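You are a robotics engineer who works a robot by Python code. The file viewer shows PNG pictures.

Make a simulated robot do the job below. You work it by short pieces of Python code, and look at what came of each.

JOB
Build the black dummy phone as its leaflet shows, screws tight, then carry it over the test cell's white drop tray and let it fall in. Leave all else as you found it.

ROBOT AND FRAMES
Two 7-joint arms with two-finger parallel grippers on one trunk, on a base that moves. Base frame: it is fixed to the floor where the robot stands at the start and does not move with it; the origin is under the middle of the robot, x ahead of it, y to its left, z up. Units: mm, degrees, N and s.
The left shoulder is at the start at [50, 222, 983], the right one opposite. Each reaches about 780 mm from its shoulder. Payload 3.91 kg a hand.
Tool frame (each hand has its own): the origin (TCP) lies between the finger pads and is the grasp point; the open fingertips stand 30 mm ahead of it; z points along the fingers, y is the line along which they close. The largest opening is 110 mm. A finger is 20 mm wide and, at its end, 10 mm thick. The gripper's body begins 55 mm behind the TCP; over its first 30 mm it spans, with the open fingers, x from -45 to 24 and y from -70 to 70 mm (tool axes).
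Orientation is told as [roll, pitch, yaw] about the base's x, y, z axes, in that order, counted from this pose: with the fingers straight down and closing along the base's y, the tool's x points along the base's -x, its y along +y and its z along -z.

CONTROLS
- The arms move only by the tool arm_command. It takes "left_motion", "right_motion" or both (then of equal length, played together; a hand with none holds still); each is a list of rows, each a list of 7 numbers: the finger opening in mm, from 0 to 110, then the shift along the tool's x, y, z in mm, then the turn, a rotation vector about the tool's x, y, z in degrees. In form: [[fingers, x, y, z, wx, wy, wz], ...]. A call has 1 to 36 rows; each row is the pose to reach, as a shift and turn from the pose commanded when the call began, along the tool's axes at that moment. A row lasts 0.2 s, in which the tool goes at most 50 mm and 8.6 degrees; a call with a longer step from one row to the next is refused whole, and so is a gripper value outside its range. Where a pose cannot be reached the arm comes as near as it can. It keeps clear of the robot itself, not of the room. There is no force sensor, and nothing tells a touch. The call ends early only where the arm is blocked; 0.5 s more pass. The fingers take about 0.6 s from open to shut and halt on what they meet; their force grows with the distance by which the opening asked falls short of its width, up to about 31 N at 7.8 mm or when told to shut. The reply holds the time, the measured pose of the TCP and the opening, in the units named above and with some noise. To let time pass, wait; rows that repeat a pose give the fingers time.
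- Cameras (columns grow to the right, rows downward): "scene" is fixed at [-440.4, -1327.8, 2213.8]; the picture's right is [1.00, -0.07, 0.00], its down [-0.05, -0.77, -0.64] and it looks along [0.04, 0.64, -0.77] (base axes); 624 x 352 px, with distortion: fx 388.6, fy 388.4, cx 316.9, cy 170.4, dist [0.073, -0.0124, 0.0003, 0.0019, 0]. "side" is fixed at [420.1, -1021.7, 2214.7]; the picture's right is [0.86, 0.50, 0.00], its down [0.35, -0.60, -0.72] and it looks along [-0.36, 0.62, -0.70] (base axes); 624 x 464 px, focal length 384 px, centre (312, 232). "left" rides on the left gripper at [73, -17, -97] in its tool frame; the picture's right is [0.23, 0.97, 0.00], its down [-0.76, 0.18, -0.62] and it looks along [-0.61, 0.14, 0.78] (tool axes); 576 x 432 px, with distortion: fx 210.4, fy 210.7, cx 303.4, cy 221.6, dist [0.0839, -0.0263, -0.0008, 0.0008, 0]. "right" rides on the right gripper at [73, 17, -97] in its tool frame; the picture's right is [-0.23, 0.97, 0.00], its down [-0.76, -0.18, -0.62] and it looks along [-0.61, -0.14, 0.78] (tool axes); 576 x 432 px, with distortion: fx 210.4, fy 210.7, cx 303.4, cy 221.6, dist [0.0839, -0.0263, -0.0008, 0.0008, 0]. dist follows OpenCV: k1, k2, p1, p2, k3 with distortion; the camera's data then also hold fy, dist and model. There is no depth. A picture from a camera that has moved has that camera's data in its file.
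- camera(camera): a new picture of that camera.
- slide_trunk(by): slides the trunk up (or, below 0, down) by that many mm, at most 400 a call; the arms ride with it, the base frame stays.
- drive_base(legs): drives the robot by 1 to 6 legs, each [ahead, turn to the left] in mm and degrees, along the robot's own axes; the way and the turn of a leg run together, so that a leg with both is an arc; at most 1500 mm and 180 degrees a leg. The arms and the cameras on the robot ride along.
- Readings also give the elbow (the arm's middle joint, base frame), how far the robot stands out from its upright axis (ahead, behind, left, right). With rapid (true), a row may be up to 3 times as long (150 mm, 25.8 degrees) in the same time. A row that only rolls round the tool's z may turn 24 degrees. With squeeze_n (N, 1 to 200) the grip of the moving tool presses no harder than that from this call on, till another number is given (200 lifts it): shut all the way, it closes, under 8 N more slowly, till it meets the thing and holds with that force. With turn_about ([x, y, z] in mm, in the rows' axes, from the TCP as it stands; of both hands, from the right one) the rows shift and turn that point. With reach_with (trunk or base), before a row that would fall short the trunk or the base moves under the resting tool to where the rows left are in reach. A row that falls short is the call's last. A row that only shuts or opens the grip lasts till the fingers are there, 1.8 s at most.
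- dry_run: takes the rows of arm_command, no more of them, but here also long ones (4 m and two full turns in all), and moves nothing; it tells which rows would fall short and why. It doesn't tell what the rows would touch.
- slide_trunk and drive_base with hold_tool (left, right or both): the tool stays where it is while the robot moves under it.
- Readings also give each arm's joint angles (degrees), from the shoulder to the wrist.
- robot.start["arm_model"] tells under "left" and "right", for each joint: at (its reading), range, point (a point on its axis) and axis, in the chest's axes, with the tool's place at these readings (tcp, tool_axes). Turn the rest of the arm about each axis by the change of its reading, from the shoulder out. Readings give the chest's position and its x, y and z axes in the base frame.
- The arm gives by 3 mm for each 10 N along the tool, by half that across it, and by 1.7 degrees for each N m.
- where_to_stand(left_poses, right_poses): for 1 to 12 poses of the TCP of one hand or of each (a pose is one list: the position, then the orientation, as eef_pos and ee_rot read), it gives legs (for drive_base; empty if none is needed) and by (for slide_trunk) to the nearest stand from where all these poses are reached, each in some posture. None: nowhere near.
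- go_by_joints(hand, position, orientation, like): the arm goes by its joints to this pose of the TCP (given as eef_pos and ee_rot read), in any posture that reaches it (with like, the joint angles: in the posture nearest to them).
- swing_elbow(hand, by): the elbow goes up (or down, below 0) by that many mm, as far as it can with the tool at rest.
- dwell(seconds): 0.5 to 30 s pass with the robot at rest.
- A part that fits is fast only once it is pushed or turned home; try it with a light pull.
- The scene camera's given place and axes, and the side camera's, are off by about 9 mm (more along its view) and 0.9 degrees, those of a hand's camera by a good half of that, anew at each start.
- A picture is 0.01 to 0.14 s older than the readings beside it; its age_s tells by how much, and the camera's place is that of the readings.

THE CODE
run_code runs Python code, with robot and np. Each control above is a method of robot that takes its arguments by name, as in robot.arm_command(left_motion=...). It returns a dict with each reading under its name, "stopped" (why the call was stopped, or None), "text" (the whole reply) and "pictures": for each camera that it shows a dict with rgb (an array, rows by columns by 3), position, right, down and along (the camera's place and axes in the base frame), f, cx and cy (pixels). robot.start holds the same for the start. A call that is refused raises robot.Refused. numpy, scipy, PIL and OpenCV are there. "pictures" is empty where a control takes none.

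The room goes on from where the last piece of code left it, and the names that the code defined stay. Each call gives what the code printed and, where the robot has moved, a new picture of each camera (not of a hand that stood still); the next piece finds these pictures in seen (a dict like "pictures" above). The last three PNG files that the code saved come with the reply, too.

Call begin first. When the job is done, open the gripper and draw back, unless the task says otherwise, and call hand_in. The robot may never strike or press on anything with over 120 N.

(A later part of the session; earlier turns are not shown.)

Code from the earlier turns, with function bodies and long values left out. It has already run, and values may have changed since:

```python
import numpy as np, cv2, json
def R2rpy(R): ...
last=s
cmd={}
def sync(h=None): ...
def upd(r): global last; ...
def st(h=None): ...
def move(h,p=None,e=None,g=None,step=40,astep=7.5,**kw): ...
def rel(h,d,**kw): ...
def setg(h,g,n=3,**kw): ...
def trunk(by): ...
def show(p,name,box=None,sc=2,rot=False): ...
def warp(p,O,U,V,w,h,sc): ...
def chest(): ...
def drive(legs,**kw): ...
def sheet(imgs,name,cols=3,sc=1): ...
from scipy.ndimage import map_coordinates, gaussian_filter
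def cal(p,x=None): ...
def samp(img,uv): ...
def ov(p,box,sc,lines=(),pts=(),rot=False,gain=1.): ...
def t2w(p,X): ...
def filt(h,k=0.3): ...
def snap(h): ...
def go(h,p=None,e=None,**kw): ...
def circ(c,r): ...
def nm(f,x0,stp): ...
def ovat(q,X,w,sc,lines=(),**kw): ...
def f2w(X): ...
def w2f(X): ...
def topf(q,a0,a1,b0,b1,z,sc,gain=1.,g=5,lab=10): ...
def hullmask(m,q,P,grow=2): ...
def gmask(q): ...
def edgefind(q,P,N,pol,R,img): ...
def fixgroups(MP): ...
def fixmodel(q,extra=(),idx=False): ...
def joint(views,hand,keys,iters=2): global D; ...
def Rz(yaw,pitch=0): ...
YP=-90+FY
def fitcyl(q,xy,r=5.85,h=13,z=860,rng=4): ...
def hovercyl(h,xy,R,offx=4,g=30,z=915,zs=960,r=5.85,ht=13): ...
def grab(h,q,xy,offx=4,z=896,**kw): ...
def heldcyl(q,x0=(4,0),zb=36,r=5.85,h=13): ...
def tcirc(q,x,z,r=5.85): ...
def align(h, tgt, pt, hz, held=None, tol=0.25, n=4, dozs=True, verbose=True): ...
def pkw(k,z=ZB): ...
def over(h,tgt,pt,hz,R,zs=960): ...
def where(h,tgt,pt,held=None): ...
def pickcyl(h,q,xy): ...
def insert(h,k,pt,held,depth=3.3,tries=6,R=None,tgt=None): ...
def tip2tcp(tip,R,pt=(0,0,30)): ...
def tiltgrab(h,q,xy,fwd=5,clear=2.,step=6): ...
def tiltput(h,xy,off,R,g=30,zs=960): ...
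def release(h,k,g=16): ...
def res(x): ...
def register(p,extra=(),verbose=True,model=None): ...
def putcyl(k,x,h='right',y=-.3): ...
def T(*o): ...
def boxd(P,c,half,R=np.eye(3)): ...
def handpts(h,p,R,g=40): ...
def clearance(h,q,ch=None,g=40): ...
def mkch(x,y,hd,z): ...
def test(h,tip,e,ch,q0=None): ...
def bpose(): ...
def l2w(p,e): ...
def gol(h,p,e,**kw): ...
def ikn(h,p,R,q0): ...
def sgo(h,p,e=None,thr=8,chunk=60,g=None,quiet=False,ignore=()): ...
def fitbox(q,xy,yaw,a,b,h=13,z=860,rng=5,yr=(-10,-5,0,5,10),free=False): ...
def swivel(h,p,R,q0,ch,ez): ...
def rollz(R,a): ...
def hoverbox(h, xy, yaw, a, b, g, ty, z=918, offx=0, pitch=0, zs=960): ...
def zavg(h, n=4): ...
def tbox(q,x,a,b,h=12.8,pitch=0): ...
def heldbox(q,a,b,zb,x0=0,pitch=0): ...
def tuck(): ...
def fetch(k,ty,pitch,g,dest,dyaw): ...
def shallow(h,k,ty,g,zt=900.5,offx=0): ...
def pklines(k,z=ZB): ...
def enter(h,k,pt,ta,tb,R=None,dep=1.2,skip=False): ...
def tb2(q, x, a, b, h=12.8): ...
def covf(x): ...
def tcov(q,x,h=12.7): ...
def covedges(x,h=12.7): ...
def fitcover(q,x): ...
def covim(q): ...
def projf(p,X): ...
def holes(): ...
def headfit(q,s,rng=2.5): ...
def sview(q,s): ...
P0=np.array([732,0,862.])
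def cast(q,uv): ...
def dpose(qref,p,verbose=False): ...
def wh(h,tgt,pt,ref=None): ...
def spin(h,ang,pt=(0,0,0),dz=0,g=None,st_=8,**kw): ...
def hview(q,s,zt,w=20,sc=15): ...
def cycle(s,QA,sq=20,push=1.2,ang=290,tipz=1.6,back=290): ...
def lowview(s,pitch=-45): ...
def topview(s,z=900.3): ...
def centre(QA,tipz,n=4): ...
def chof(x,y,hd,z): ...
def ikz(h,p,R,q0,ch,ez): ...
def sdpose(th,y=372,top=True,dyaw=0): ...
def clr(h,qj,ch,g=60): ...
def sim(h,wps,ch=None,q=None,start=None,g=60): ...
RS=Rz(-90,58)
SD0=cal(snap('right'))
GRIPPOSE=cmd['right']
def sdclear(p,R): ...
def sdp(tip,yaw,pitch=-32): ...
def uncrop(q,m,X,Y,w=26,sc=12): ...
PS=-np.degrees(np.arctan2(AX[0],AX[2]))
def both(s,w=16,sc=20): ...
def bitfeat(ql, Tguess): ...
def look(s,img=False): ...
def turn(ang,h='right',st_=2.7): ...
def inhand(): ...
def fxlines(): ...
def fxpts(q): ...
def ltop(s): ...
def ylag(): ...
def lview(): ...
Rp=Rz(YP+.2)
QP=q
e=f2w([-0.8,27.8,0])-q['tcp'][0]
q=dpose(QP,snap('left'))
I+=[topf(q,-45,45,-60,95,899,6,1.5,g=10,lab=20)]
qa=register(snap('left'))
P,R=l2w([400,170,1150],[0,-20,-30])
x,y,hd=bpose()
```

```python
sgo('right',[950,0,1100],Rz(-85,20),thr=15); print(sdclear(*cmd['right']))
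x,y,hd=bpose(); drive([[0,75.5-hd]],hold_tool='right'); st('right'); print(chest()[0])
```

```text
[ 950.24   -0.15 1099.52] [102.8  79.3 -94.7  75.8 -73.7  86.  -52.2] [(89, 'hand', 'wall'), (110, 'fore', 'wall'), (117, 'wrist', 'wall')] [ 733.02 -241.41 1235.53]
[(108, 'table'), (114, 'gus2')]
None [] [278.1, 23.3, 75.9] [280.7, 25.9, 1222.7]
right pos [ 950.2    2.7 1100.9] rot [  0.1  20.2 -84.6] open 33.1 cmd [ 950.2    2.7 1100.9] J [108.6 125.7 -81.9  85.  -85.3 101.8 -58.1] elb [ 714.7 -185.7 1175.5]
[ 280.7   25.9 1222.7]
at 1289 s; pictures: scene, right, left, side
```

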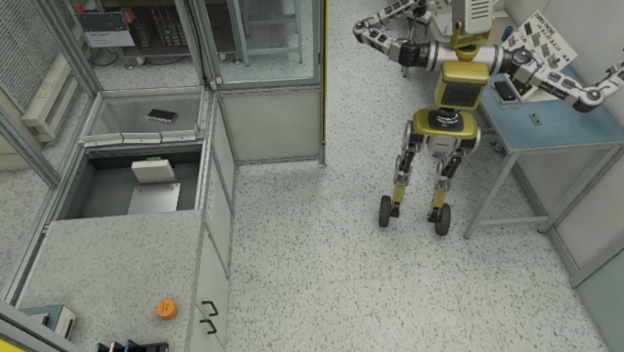

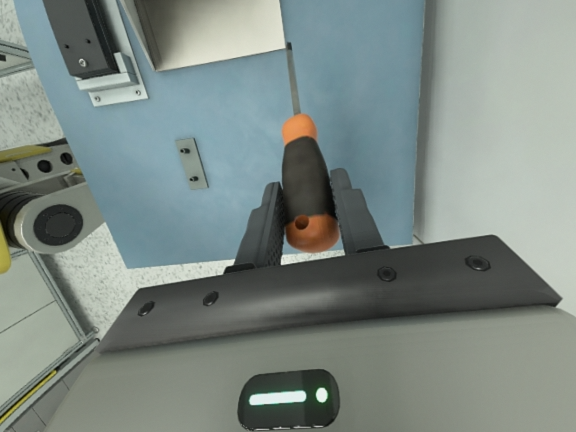

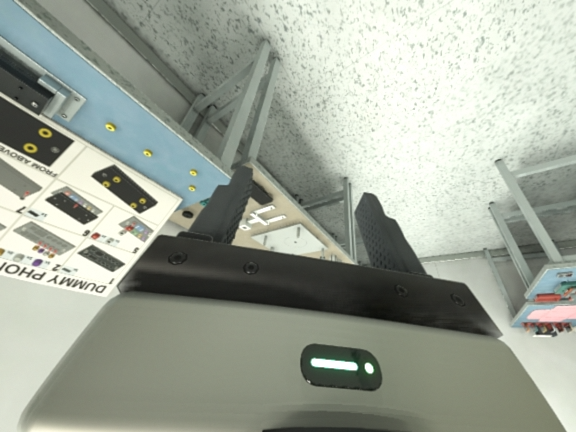

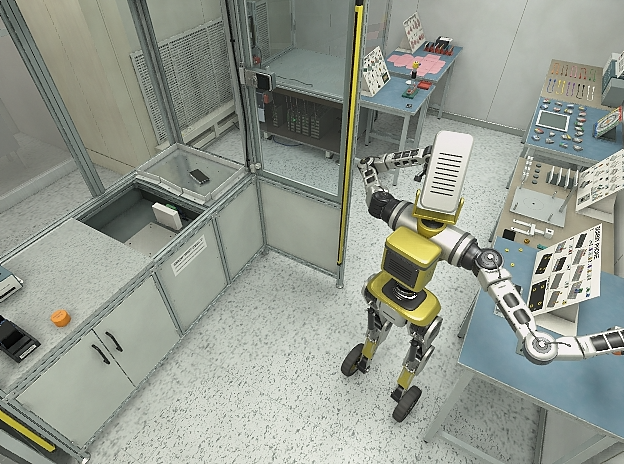

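```python
sgo('right',[992,70,1100],Rz(-90,55),thr=15); print(sdclear(*cmd['right']))
trunk(-134); st('right'); print(chest()[0],sdclear(*cmd['right']))
sgo('right',[1000,170,950],RS,thr=15); sgo('right',[1003,260,940],RS,thr=12); sgo('right',[1003,340,930],RS,thr=12)
if last['right_elbow'][2]>1065: upd(robot.swing_elbow(hand='right',by=-50)); sync('right')
st('right'); print(GRIPPOSE[0],R2rpy(GRIPPOSE[1]))
```

```text
[ 991.76   70.57 1099.67] [124.5 125.1 -94.3  72.7 -65.9  83.6 -64.9] [(56, 'hand', 'wall'), (76, 'fore', 'wall'), (83, 'wrist', 'wall')] [ 724.13 -164.94 1134.12]
[(85, 'gus2'), (119, 'panel')]
right pos [992.4  70.5 964. ] rot [  0.4  55.1 -89.6] open 33.1 cmd [992.4  70.5 964. ] J [124.2 124.9 -93.9  72.6 -65.9  83.8 -64.7] elb [ 721.5 -166.9 1001. ]
[ 281.1   25.3 1087. ] [(72, 'table'), (81, 'gus2')]
[999.82 170.03 949.67] [ 130.6  117.4 -110.    73.6  -62.8   69.1  -61.1] [(47, 'hand', 'wall'), (68, 'fore', 'wall'), (75, 'wrist', 'wall')] [ 752.22 -131.32 1003.86]
[1003.09  259.49  939.82] [ 136.3  106.  -127.9   69.8  -55.6   55.9  -60.7] [(27, 'hand', 'gus2'), (43, 'hand', 'wall'), (64, 'fore', 'wall')] [ 781.94  -86.66 1029.99]
[1003.27  340.09  930.3 ] [ 131.6   86.2 -147.9   61.4  -23.4   42.2  -73. ] [(21, 'hand', 'gus2'), (43, 'hand', 'wall'), (45, 'fore', 'panel')] [ 803.69  -18.53 1092.81]
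right pos [1001.9  343.7  931. ] rot [  0.1  57.9 -89.4] open 33.1 cmd [1001.9  343.7  931. ] J [ 27.2  85.9 -31.6  61.8 -41.4  46.3 -63.9] elb [ 799.4  -22.3 1057.6]
[1001.79  357.47  888.41] [  0.36  57.94 -89.64]
at 1302 s; pictures: scene, right, left, side
```

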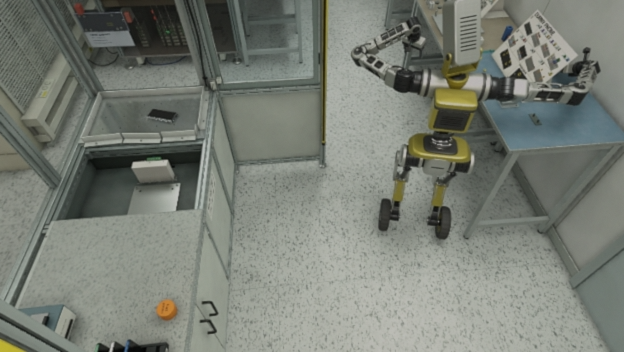

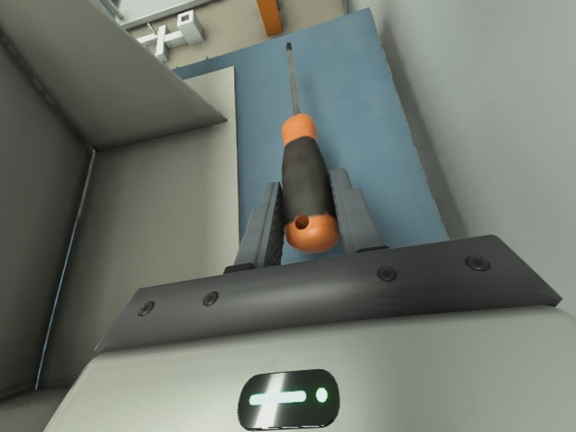

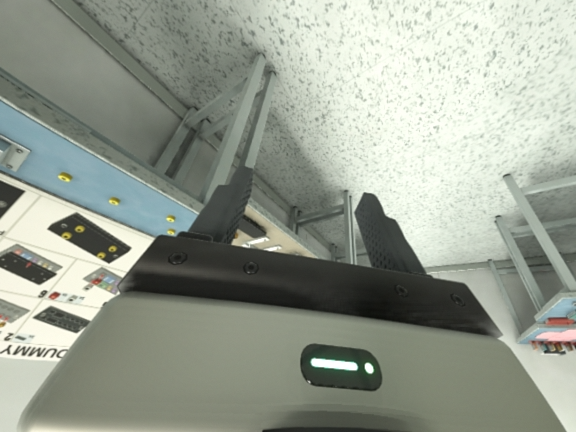

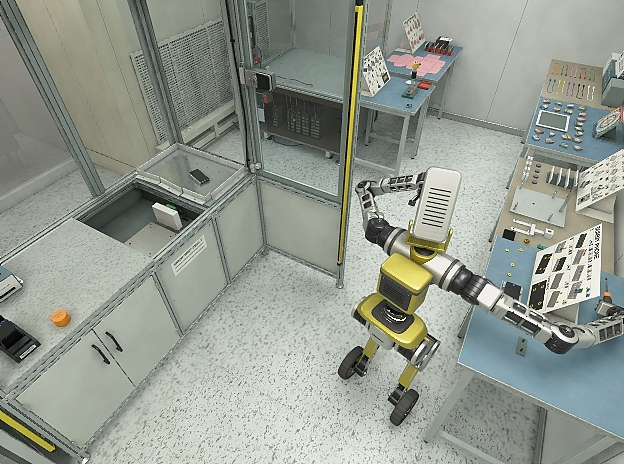

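```python
sgo('right',GRIPPOSE[0]+[0,0,12],GRIPPOSE[1],thr=10); go('right',GRIPPOSE[0]+[0,0,2],GRIPPOSE[1],step=3); move('right',GRIPPOSE[0]+[0,0,-.8],GRIPPOSE[1],step=1); st('right')
setg('right',38,3); a=cal(snap('right')); upd(robot.dwell(seconds=1.5)); b=cal(snap('right'))
setg('right',60,2); upd(robot.dwell(seconds=2)); c=cal(snap('right'))
sheet([x['rgb'][20:280,230:390] for x in(SD0,a,b,c)],'a.png',4,sc=2.4)
```

```text
[1002.69  356.73  900.11] [ 22.9  78.9 -22.7  58.6 -50.   46.6 -62.7] [(19, 'hand', 'gus2'), (31, 'hand', 'table'), (45, 'hand', 'wall')] [ 799.6    -9.73 1028.6 ]
right pos [1002.4  356.6  888.5] rot [  0.9  58.2 -89.1] open 33.1 cmd [1001.79  357.47  887.61] J [ 21.1  78.  -22.   58.2 -48.4  45.7 -65.5] elb [ 799.6   -8.9 1025.3]
at 1310 s; pictures: scene, right, side, a.png
```

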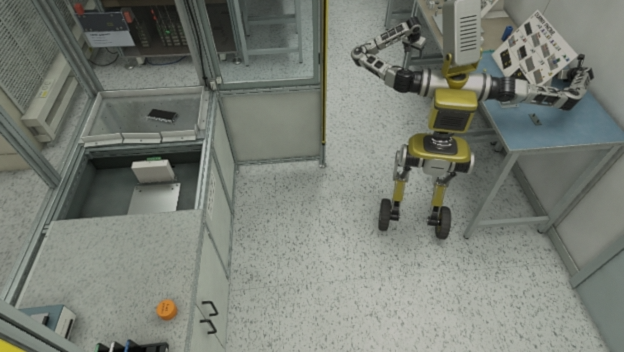

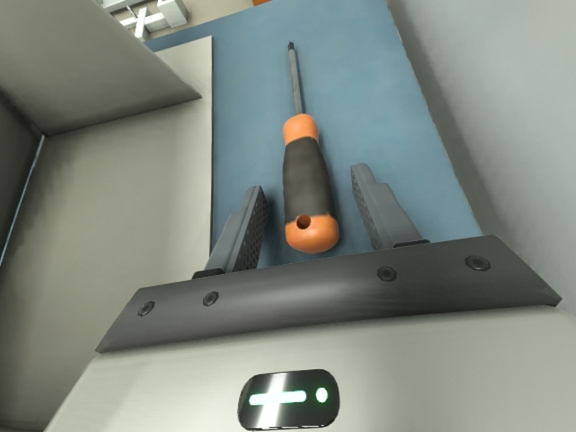

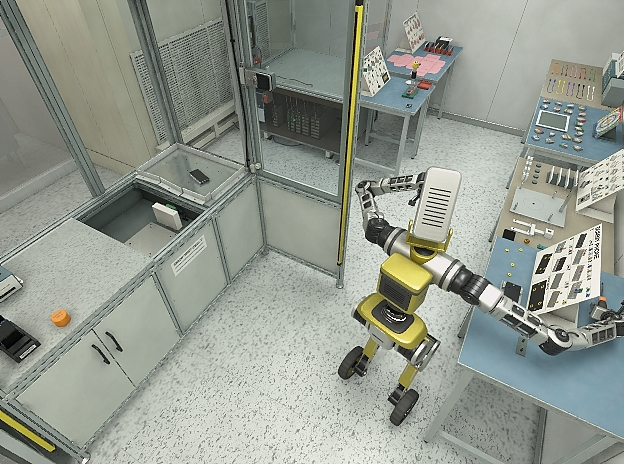

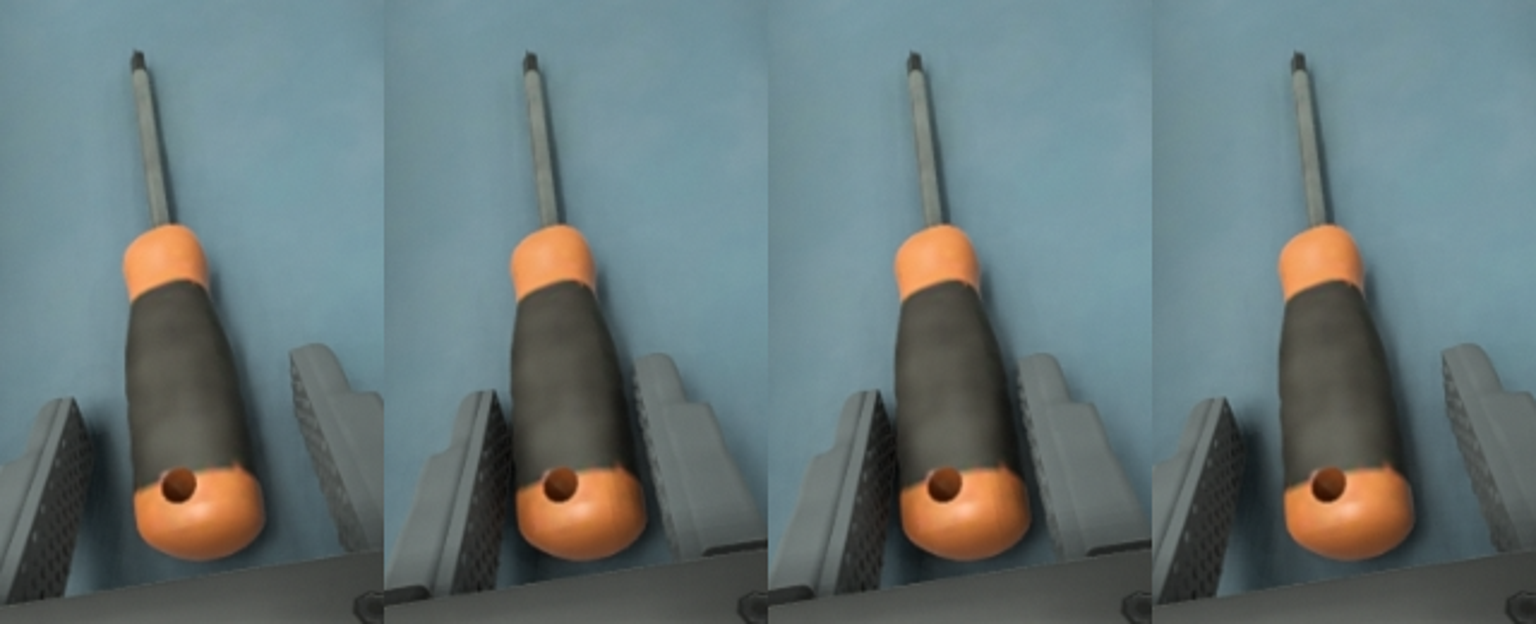

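```python
sgo('right',[1003,352,930],RS,thr=10,quiet=True); sgo('right',[1003,240,945],RS,thr=10,quiet=True); SDEND=cal(snap('right')); sgo('right',[995,110,965],Rz(-90,55),thr=12)
trunk(100)
upd(robot.swing_elbow(hand='right',by=-110)); sync('right'); st('right')
sgo('right',[985,20,1030],Rz(-90,15),thr=15); sgo('right',[870,-30,1020],Rz(-70,0),thr=15)
```

```text
[994.64 109.88 965.42] [  33.8  122.1  -81.9   74.6   16.5   58.9 -105.3] [(54, 'hand', 'wall'), (74, 'fore', 'wall'), (81, 'wrist', 'wall')] [ 744.14 -116.69 1201.9 ]
right pos [ 995.7  109.8 1066.7] rot [  0.1  55.  -89.9] open 60.0 cmd [ 995.7  109.8 1066.7] J [ 83.3 120.1 -88.2  74.4 -33.6  63.8 -74.2] elb [ 738.2 -170.5 1188.6]
[ 984.85   20.12 1030.18] [ 56.3 123.  -75.9  77.5 -55.7  72.6 -62.4] [(63, 'hand', 'wall'), (83, 'fore', 'wall'), (90, 'wrist', 'wall')] [ 731.28 -158.91 1257.1 ]
[ 869.82  -29.97 1020.06] [ 54.3 141.9 -79.7 110.7 -68.   69.  -66.7] [(92, 'hand', 'panel'), (153, 'wrist', 'panel'), (161, 'fore', 'panel')] [ 656.5  -201.34 1307.21]
at 1324 s; pictures: scene, right, left, side
```

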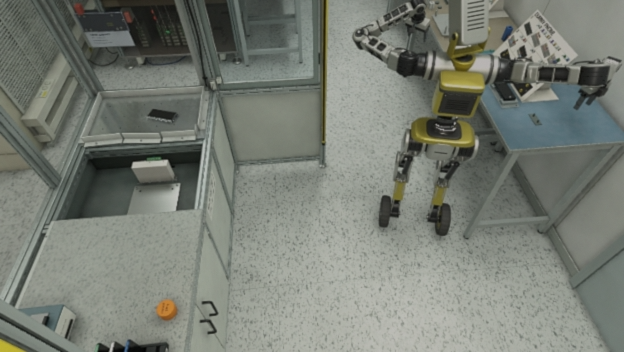

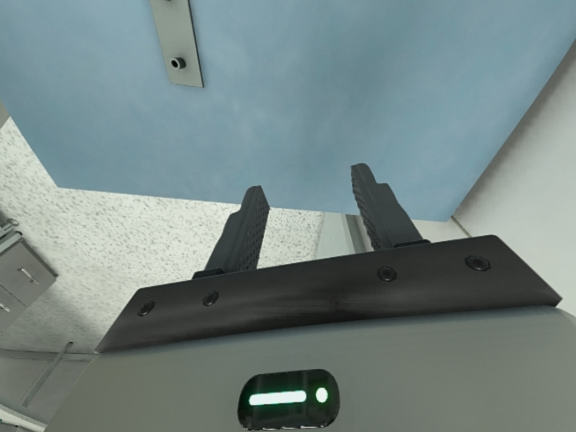

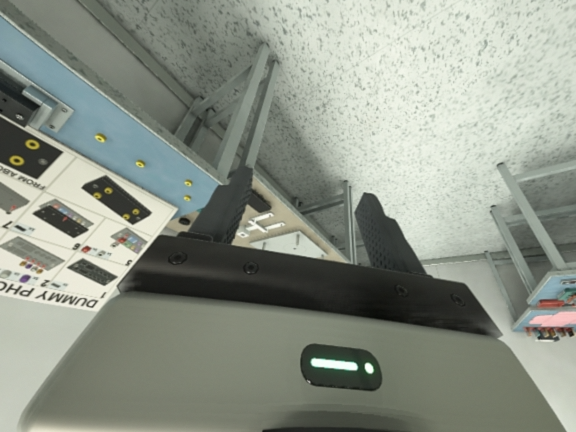

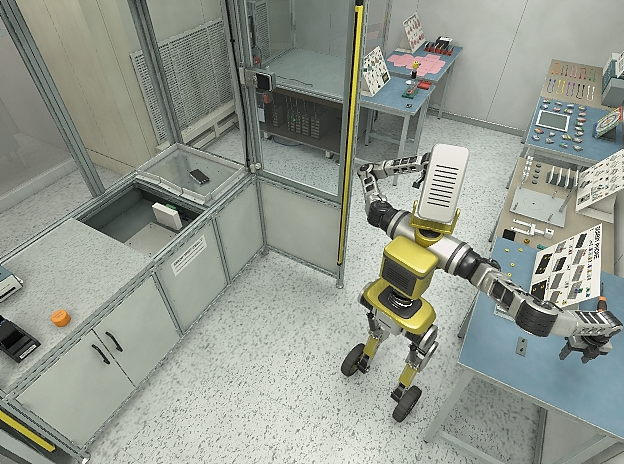

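```python
upd(robot.swing_elbow(hand='right',by=-130)); sync('right'); st('right')
x,y,hd=bpose(); drive([[0,22-hd]]); st('right'); st('left')
sgo('right',[690,-250,1020],Rz(-50,0),thr=15); sgo('right',[680,-50,1010],Rz(10,-15),thr=15)
```

```text
right pos [ 869.3  -30.1 1019.9] rot [  0.   -0.3 -70.2] open 60.0 cmd [ 869.3  -30.1 1019.9] J [ 90.8 137.4 -82.4 110.5 -87.9  98.  -60.8] elb [ 667.2 -232.1 1169.4]
None [] [283.3, 27.5, 22.8] [281.0, 26.2, 1172.0]
right pos [ 591.2 -478.1 1021.3] rot [   0.    -0.3 -123.3] open 60.0 cmd [ 591.2 -478.1 1021.3] J [ 90.6 137.3 -82.3 110.4 -87.8  97.8 -60.7] elb [ 306.8 -440.  1173. ]
left pos [ 580.6  336.2 1115.6] rot [  0.1 -20.1  -6.6] open 79.7 cmd [ 580.6  336.2 1115.6] J [  82.2   49.8  -53.7  122.6   88.4 -103.3   39.8] elb [ 346.   529.1 1155.2]
[ 689.43 -250.   1019.79] [ 86.  103.1 -77.4 127.9 -84.   96.6 -82.1] [(172, 'hand', 'table'), (243, 'wrist', 'table'), (273, 'upper', 'table')] [ 482.58 -448.65 1174.44]
[ 680.06  -50.3  1010.3 ] [  82.    65.4  -77.4  139.6 -103.4   94.8  -94.6] [(148, 'hand', 'table'), (194, 'hand', 'panel'), (212, 'wrist', 'table')] [ 645.19 -347.15 1163.3 ]
at 1340 s; pictures: scene, right, left, side
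```

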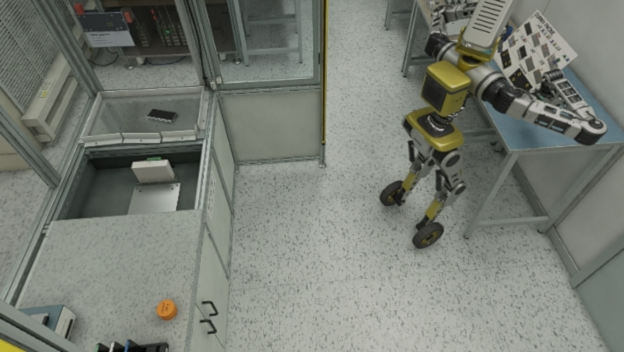

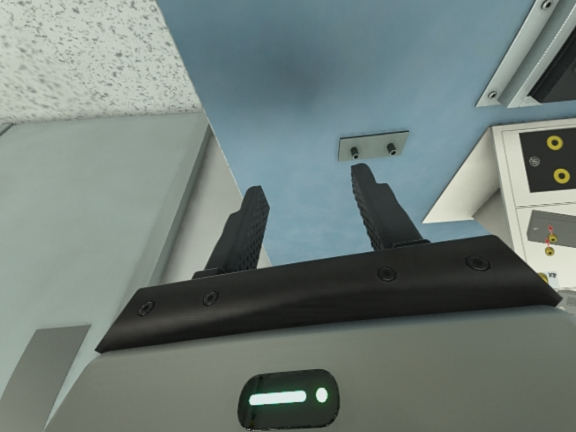

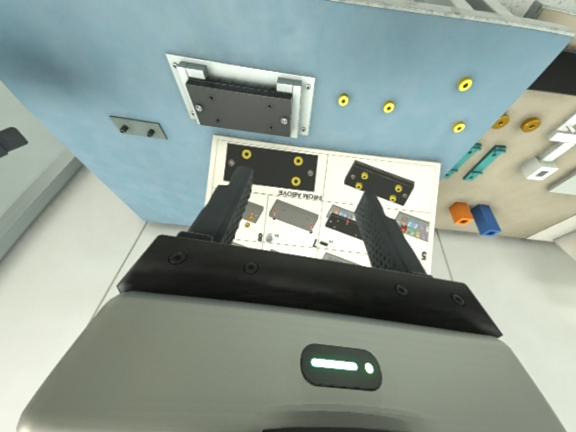

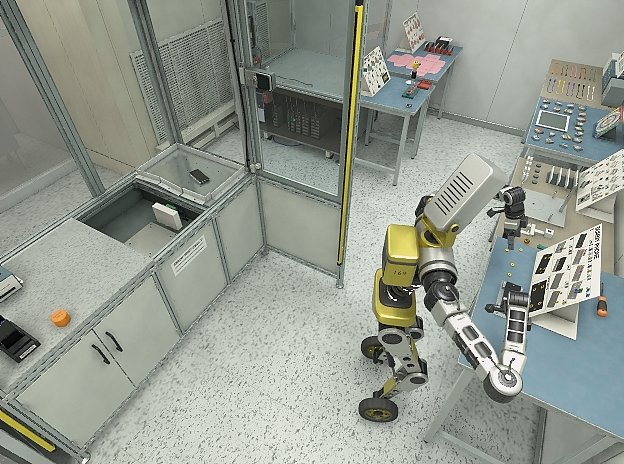

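```python
sgo('left',[640,260,1010],Rz(-10,-45),thr=15,quiet=True); pl=cal(snap('left'))
up=np.array([143,0,265.]); up/=np.linalg.norm(up)
show(warp(pl,P0+[0,390,0]+up*215,[0,-1,0],-up,225,215,5),'b.png',sc=1)
sgo('left',f2w([17,40-73,960]),Rz(YP),thr=12,quiet=True,g=60)
PV={}
for b in(40,-40):
    go('left',f2w([17,b-73,940]),Rz(YP),step=15); PV[b]=register(snap('left'))
sheet([topf(PV[b],a-6,a+6,b-6,b+6,898.5,30,1.8,g=2,lab=2) for a in(16,-16) for b in(40,-40)],'a.png',2)
```

```text
reg [-0.15  0.11 -0.09  0.    0.    0.01 -0.34  0.06] n 84 mad 0.08 tcp [680.58 203.84 940.35]
reg [-1.1  -0.57  0.21 -0.01  0.03  0.01 -0.28  0.1 ] n 58 mad 0.09 tcp [681.85 121.31 940.19]
at 1352 s; pictures: scene, left, side, b.png, a.png
```

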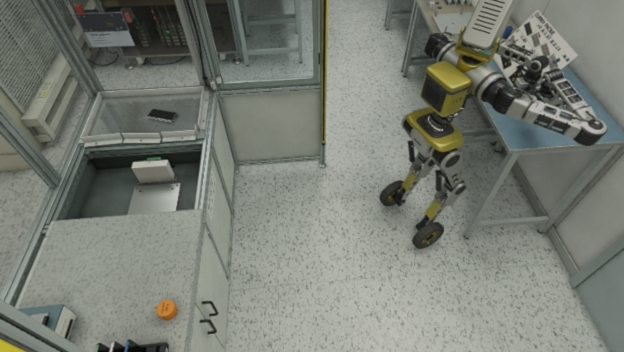

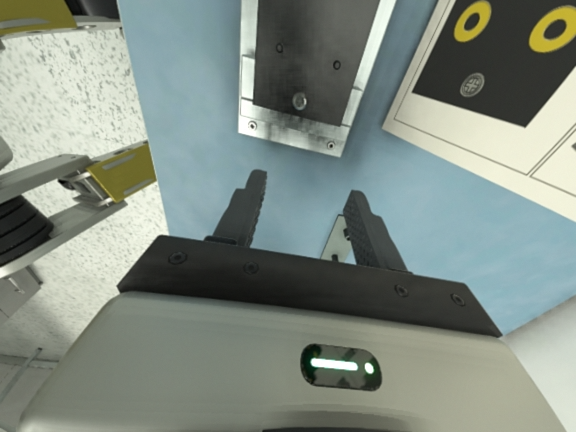

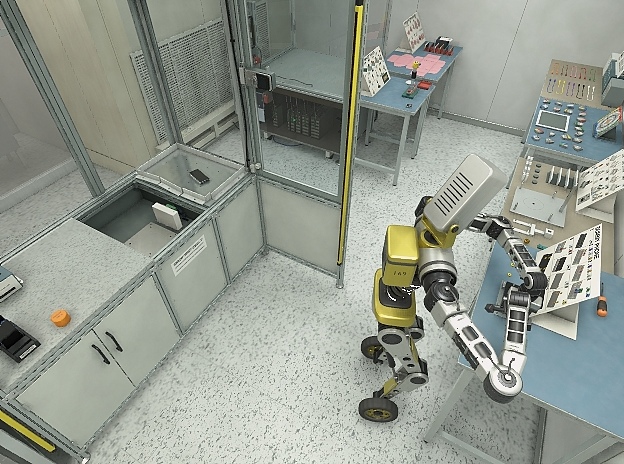

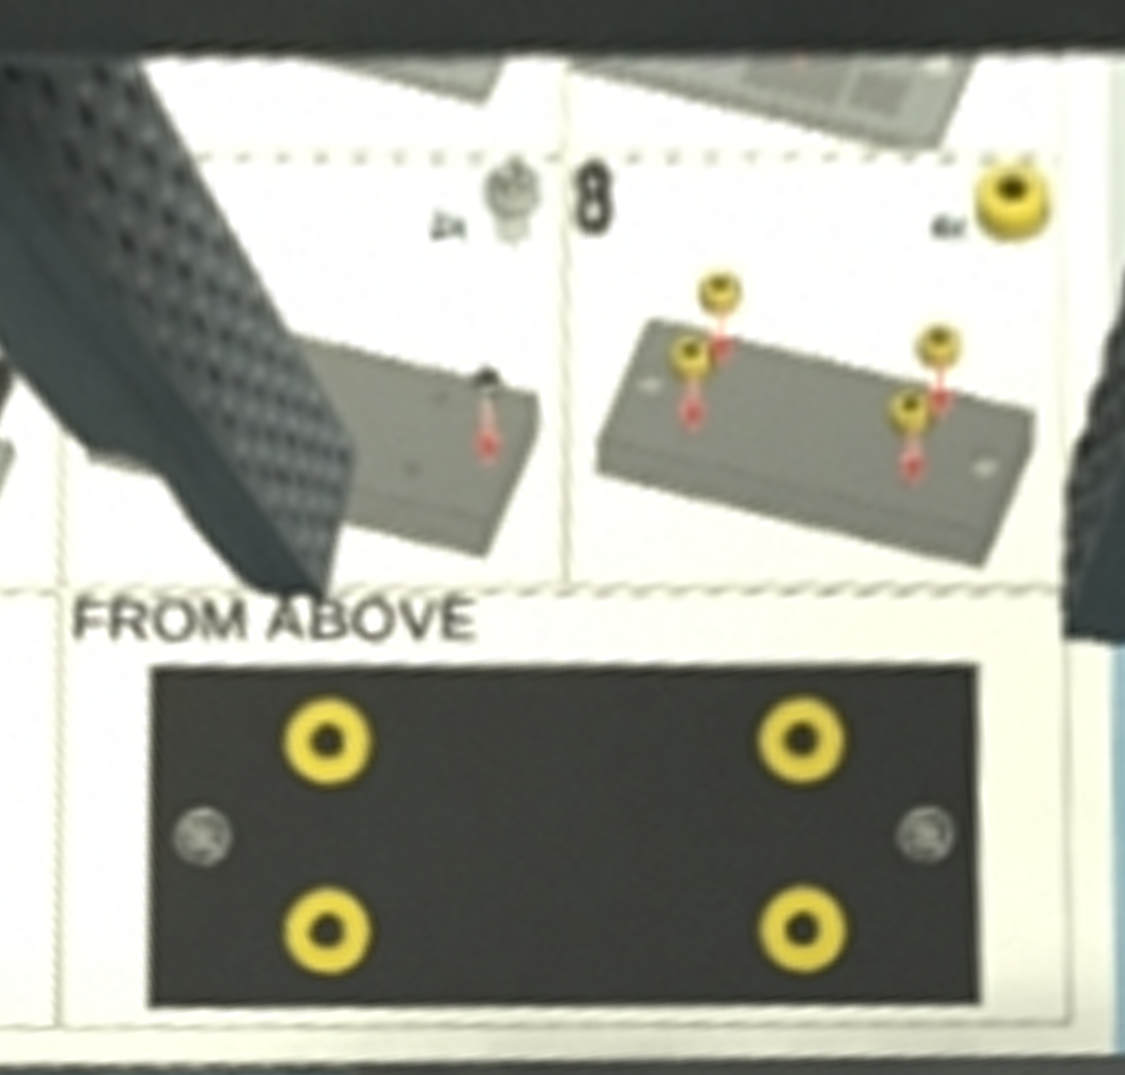

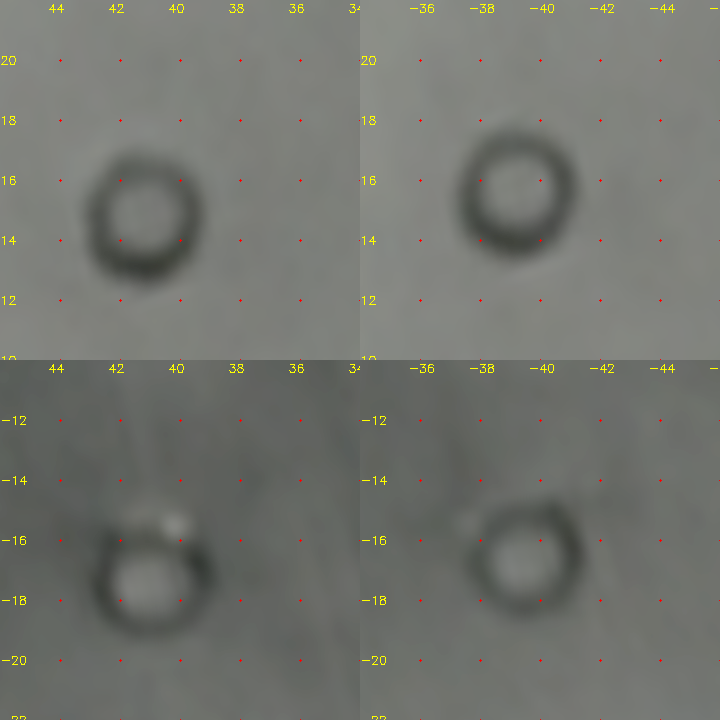

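```python
PINS=[f2w([15.5,-39.25,896]),f2w([-16.5,-39.3,896]),f2w([14.8,41.05,896]),f2w([-17.2,41.0,896])]
DISCS=[(640.5,380.5),(642,450),(602,533),(659,569)]
def yel(q):
    a=q['rgb'].astype(float); return (a[...,0]+a[...,1])/2-a[...,2]
def discfit(q,C,U,V,W,free=False,r=7.25,h=8.):
    # C bottom centre, W up axis; fit in the plane U,V by the yellow outline and the black dot
    Y=gaussian_filter(yel(q),.5); G=gaussian_filter(q['rgb'].astype(float)[...,:2].mean(2),.5); m=gmask(q)
    th=np.linspace(0,2*np.pi,48,endpoint=False); D=np.cos(th)[:,None]*U+np.sin(th)[:,None]*V
    def dot(x): c=C+x[0]*U+x[1]*V+h*W; return np.mean(samp(G,projf(q,c+D*2.2))-samp(G,projf(q,c+D*3.6)))
    gs=np.arange(-4,4.01,.5); b=min((dot([a,c]),a,c) for a in gs for c in gs); x,f=nm(dot,b[1:],.3)
    return C+x[0]*U+x[1]*V,f
def dlines(c,U=np.array([1,0,0.]),V=np.array([0,1,0.]),W=np.array([0,0,1.]),r=7.25,h=8.):
    th=np.linspace(0,2*np.pi,49); D=np.cos(th)[:,None]*U+np.sin(th)[:,None]*V
    return [c+D*r,(c+D*r+W*h,(0,255,0)),(c+D*2.9+W*h,(0,255,255))]
EX,EY,EZ=np.eye(3)
go('left',[*cmd['left'][0][:2],965]); sgo('left',[*DISCS[0],960],Rz(YP),thr=15,g=32,quiet=True); go('left',[*DISCS[0],905],step=12)
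q=cal(snap('left')); c,f=discfit(q,np.r_[DISCS[0],860],EX,EY,EZ); print(c,f,q['tcp'][0])
sheet([ovat(q,c+[0,0,4],22,14,rot=True),ovat(q,c+[0,0,4],22,14,dlines(c),rot=True)],'a.png',2)
```

```text
[639.79 380.92 860.  ] -72.43443754645891 [639.29 382.51 903.8 ]
at 1358 s; pictures: scene, left, side, a.png
```

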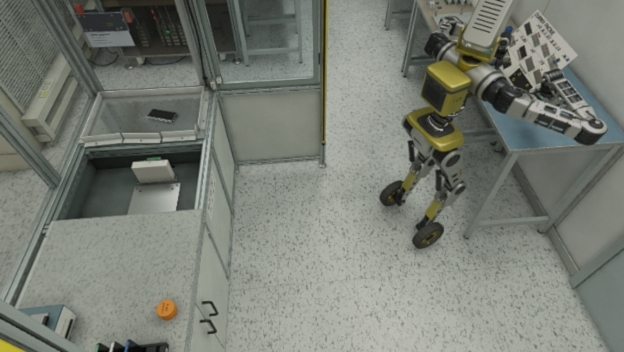

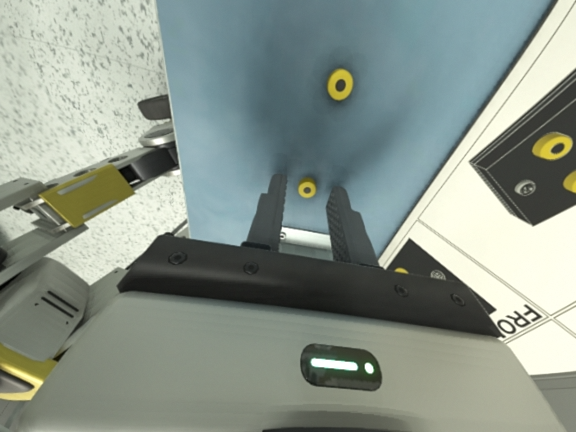

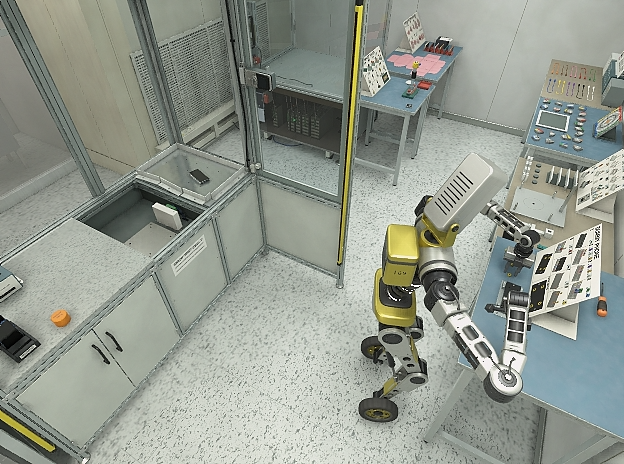

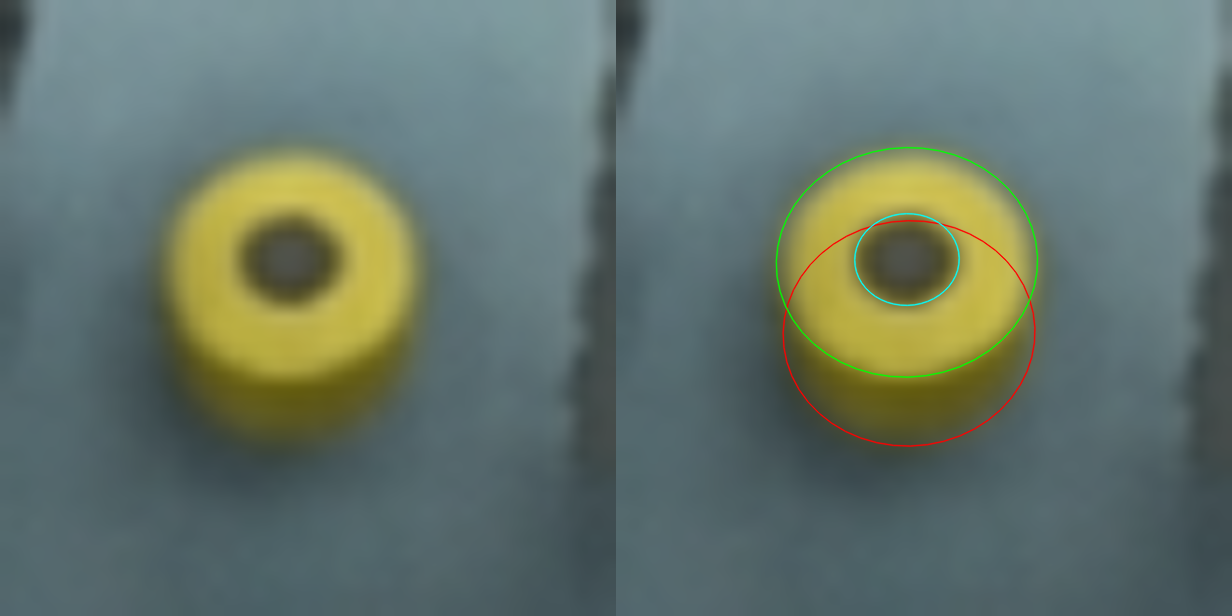

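```python
def pickdisc(q,c):
    h='left'; R=cmd[h][1]; d=np.r_[c[:2],0]-t2w(q,[2,.25,0])[0]; d[2]=0
    rel(h,d+[0,0,-4],step=4); rel(h,[0,0,891.9-cmd[h][0][2]],step=3); z0=cal(snap(h))['tcp'][0][2]
    setg(h,0,2,squeeze_n=200); q=cal(snap(h)); zb=(q['tcp'][0][2]+z0+cmd[h][0][2])/3-860; o=last[h+'_opening']
    rel(h,[0,0,60],step=12); q=cal(snap(h)); Rt=q['tcp'][1]
    c2,f=discfit(q,t2w(q,[2,.25,zb])[0],Rt[:,0],Rt[:,1],-Rt[:,2]); pt=Rt.T@(c2-q['tcp'][0]); print('held',pt,round(f),o,last[h+'_opening'],z0)
    return q,pt,ovat(q,c2+[0,0,4],22,14,dlines(c2,Rt[:,0],Rt[:,1],-Rt[:,2]),rot=True)
q,DP,im=pickdisc(q,c); sheet([im],'a.png',1)
```

```text
held [ 3.81  0.02 30.98] -42 12.7 12.7 890.5101017942633
at 1362 s; pictures: scene, left, side, a.png
```

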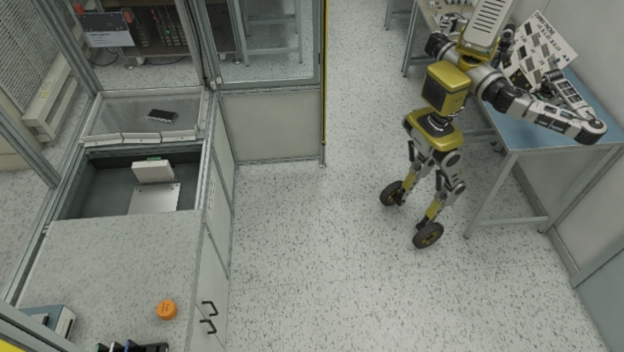

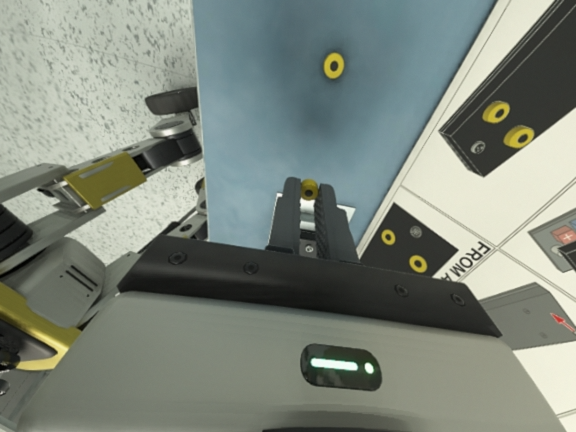

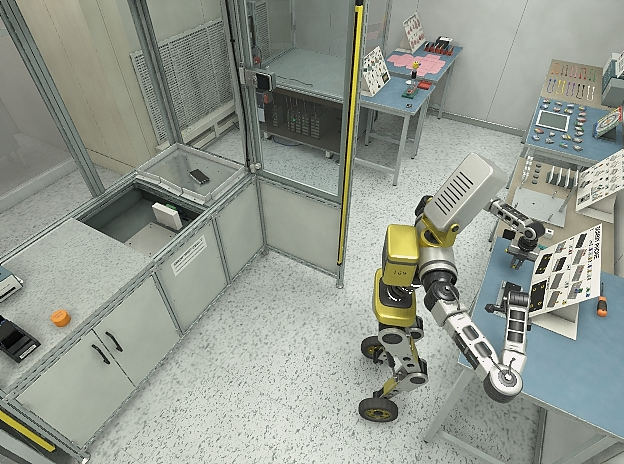

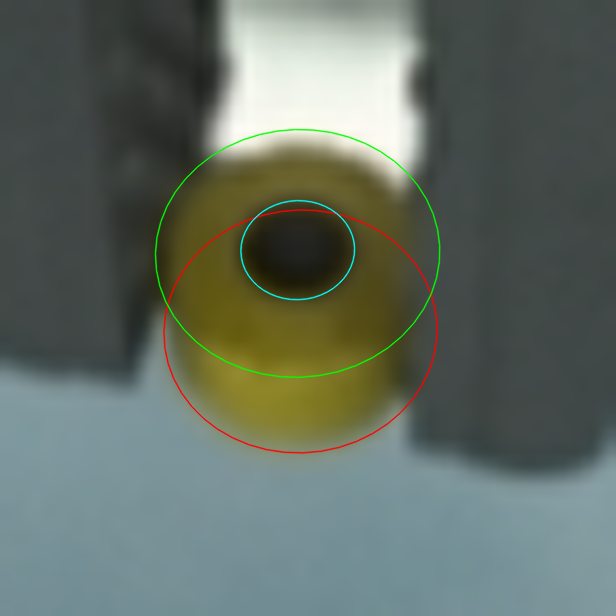

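```python
def hoverpin(k,DP):
    h='left'; over(h,PINS[k],DP,6,Rz(YP),zs=950)
    qs=register(snap(h),verbose=False); q=qs
    for hz in(4.8,4.3):
        e=PINS[k]+[0,0,hz]-t2w(q,DP)[0]; rel(h,e*[.8,.8,1],step=1.5); q,e=wh(h,PINS[k],DP,qs)
    return qs,q,e
def dview(q,k,DP):
    Rt=q['tcp'][1]; return ovat(q,PINS[k]+[0,0,6],22,11,dlines(t2w(q,DP)[0],Rt[:,0],Rt[:,1],-Rt[:,2],r=7)+[(circ(PINS[k],1.9),(255,255,255))],rot=True,gain=1.5)
qs,q,e=hoverpin(0,DP); I=[dview(q,0,DP)]
for i in range(4):
    rel('left',[-e[0]*.6,-e[1]*.6,-1.2],step=.6); q,e=wh('left',PINS[0],DP,qs); I.append(dview(q,0,DP))
sheet(I,'a.png',3)
```

```text
at [-0.8  -0.49  5.46] cmd [0.53 0.4  5.04] lag 0.41 read [-0.48 -0.31  0.16] [  0.16  -0.   -89.48] 12.7
  at [0.27 0.65 3.65] cmd [1.17 0.8  3.89] lag -0.23 read [ 0.06  0.11 -1.04] [  0.06   0.1  -89.37] 12.7
  at [-0.45 -0.19  2.3 ] cmd [1.01 0.41 2.69] lag -0.38 read [-0.36 -0.16 -0.56] [  0.17   0.11 -89.39] 12.7
  at [-0.31 -0.16  0.75] cmd [1.28 0.52 1.49] lag -0.73 read [-1.16 -1.09 -1.22] [  0.21   0.05 -89.45] 12.7
  at [ 0.19  0.12 -0.2 ] cmd [1.46 0.62 0.29] lag -0.48 read [-1.15 -0.85 -0.88] [  0.08   0.   -89.46] 12.7
  at [ 0.21  0.16 -0.18] cmd [ 1.35  0.55 -0.91] lag 0.74 read [-0.62 -0.3   0.43] [  0.16   0.01 -89.42] 12.7
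at 1369 s; pictures: scene, left, side, a.png
```

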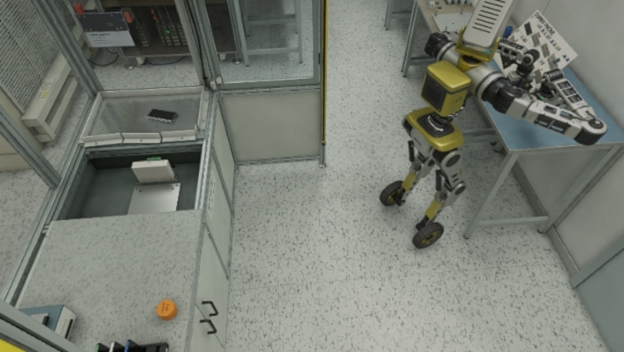

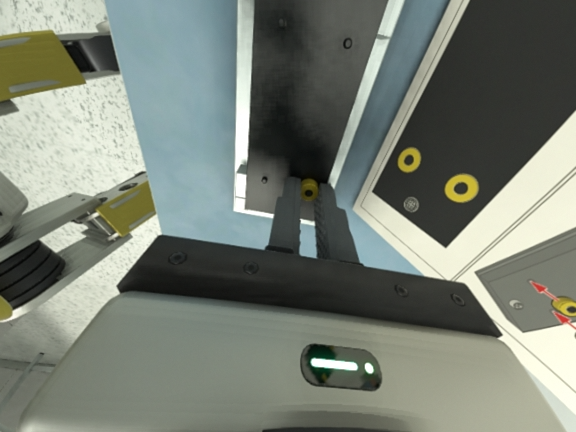

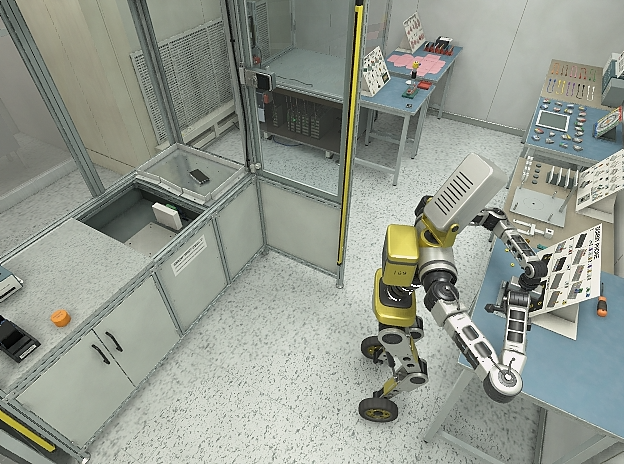

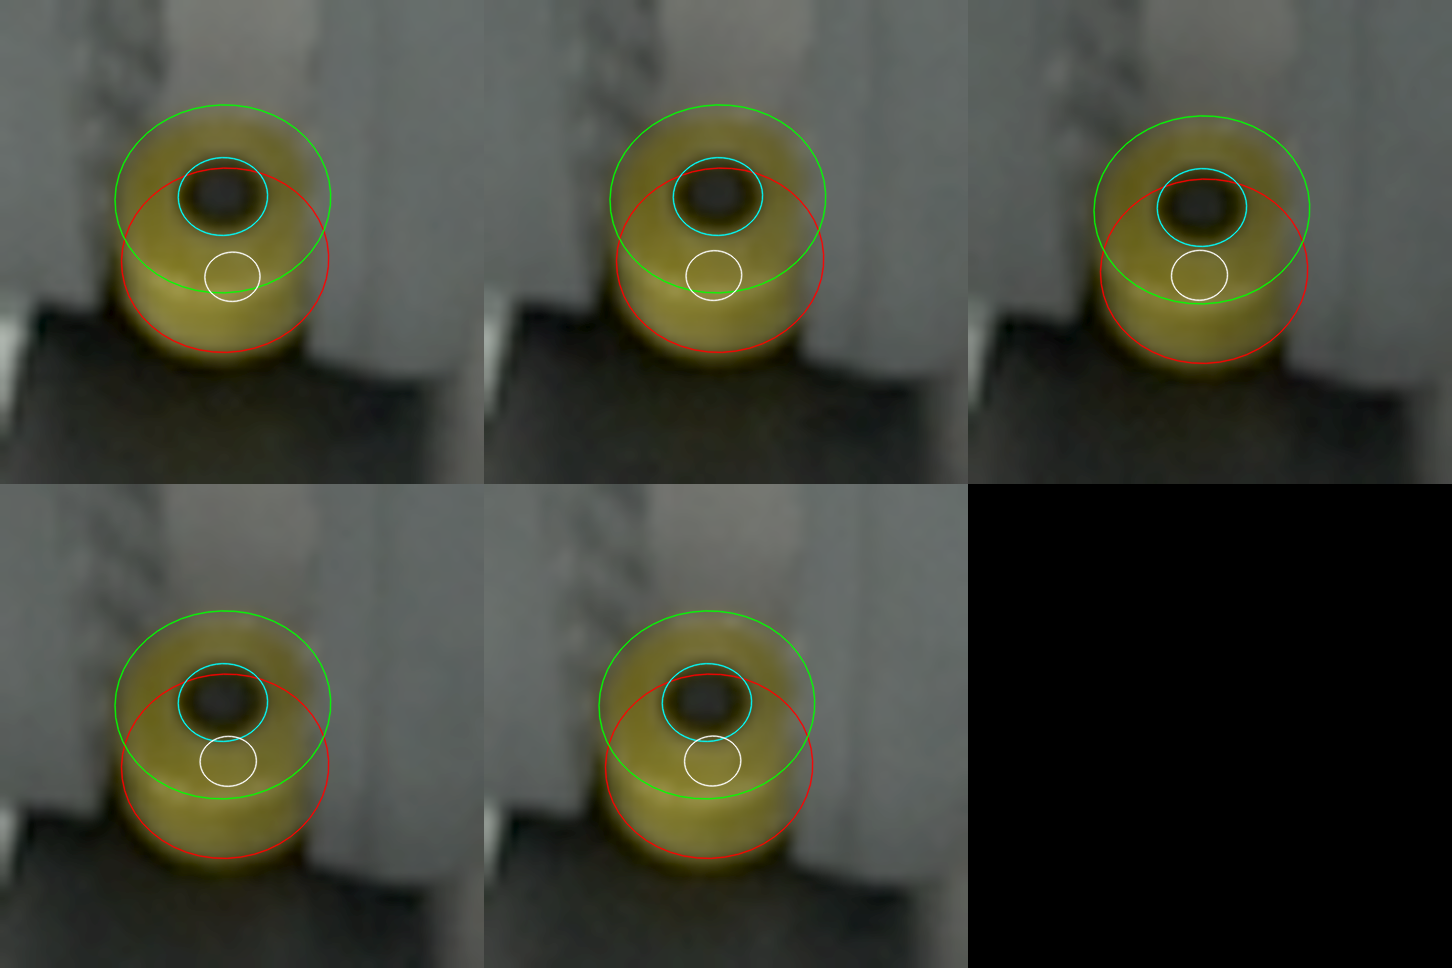

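```python
setg('left',21,2); q,e=wh('left',PINS[0],DP,qs); I=[dview(q,0,DP)]
rel('left',[0,0,14],step=4); q=dpose(qs,snap('left')); I.append(ovat(q,PINS[0]+[0,0,6],22,11,dlines(PINS[0],r=7),rot=True,gain=1.5))
def press(k,qs,depth=6.5):
    h='left'; setg(h,0,1,squeeze_n=200); pt=np.array([0,.25,30]); q=dpose(qs,snap(h)); e=PINS[k]+[0,0,9.5]-t2w(q,pt)[0]; rel(h,e,step=1.5); q,e=wh(h,PINS[k]+[0,0,8],pt,qs)
    for i in range(4):
        rel(h,[0,0,-(depth+1.5)/4],step=1); q,e=wh(h,PINS[k]+[0,0,8],pt,qs)
    rel(h,[0,0,depth+10],step=3); setg(h,40,1); q=dpose(qs,snap(h))
    return ovat(q,PINS[k]+[0,0,6],22,11,dlines(PINS[k],r=7),rot=True,gain=1.5)
I.append(press(0,qs)); sheet(I,'a.png',3)
```

```text
at [ 0.42  0.32 -0.89] cmd [ 1.35  0.55 -0.91] lag 0.03 read [ 0.13  0.21 -0.24] [ -0.25   0.11 -89.38] 20.7
  at [ 0.63 -1.36  1.06] cmd [1.23 0.01 2.63] lag -1.57 read [ 0.86 -1.11 -2.07] [ -0.29   0.03 -89.49] 0.0
  at [ 0.6  -1.29  0.11] cmd [1.23 0.01 0.63] lag -0.51 read [-0.08 -0.56 -1.5 ] [ -0.17   0.01 -89.49] 0.0
  at [ 0.55 -1.54 -0.16] cmd [ 1.23  0.01 -1.37] lag 1.21 read [-0.17 -0.54  0.41] [ -0.01   0.07 -89.29] 0.0
  at [ 0.49 -1.37 -0.15] cmd [ 1.23  0.01 -3.37] lag 3.23 read [-0.25 -0.45  2.33] [  0.01  -0.05 -89.41] 0.0
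  at [ 0.48 -1.32 -0.21] cmd [ 1.23  0.01 -5.37] lag 5.16 read [-0.3  -0.73  4.39] [  0.16  -0.07 -89.44] 0.0
at 1377 s; pictures: scene, left, side, a.png
```

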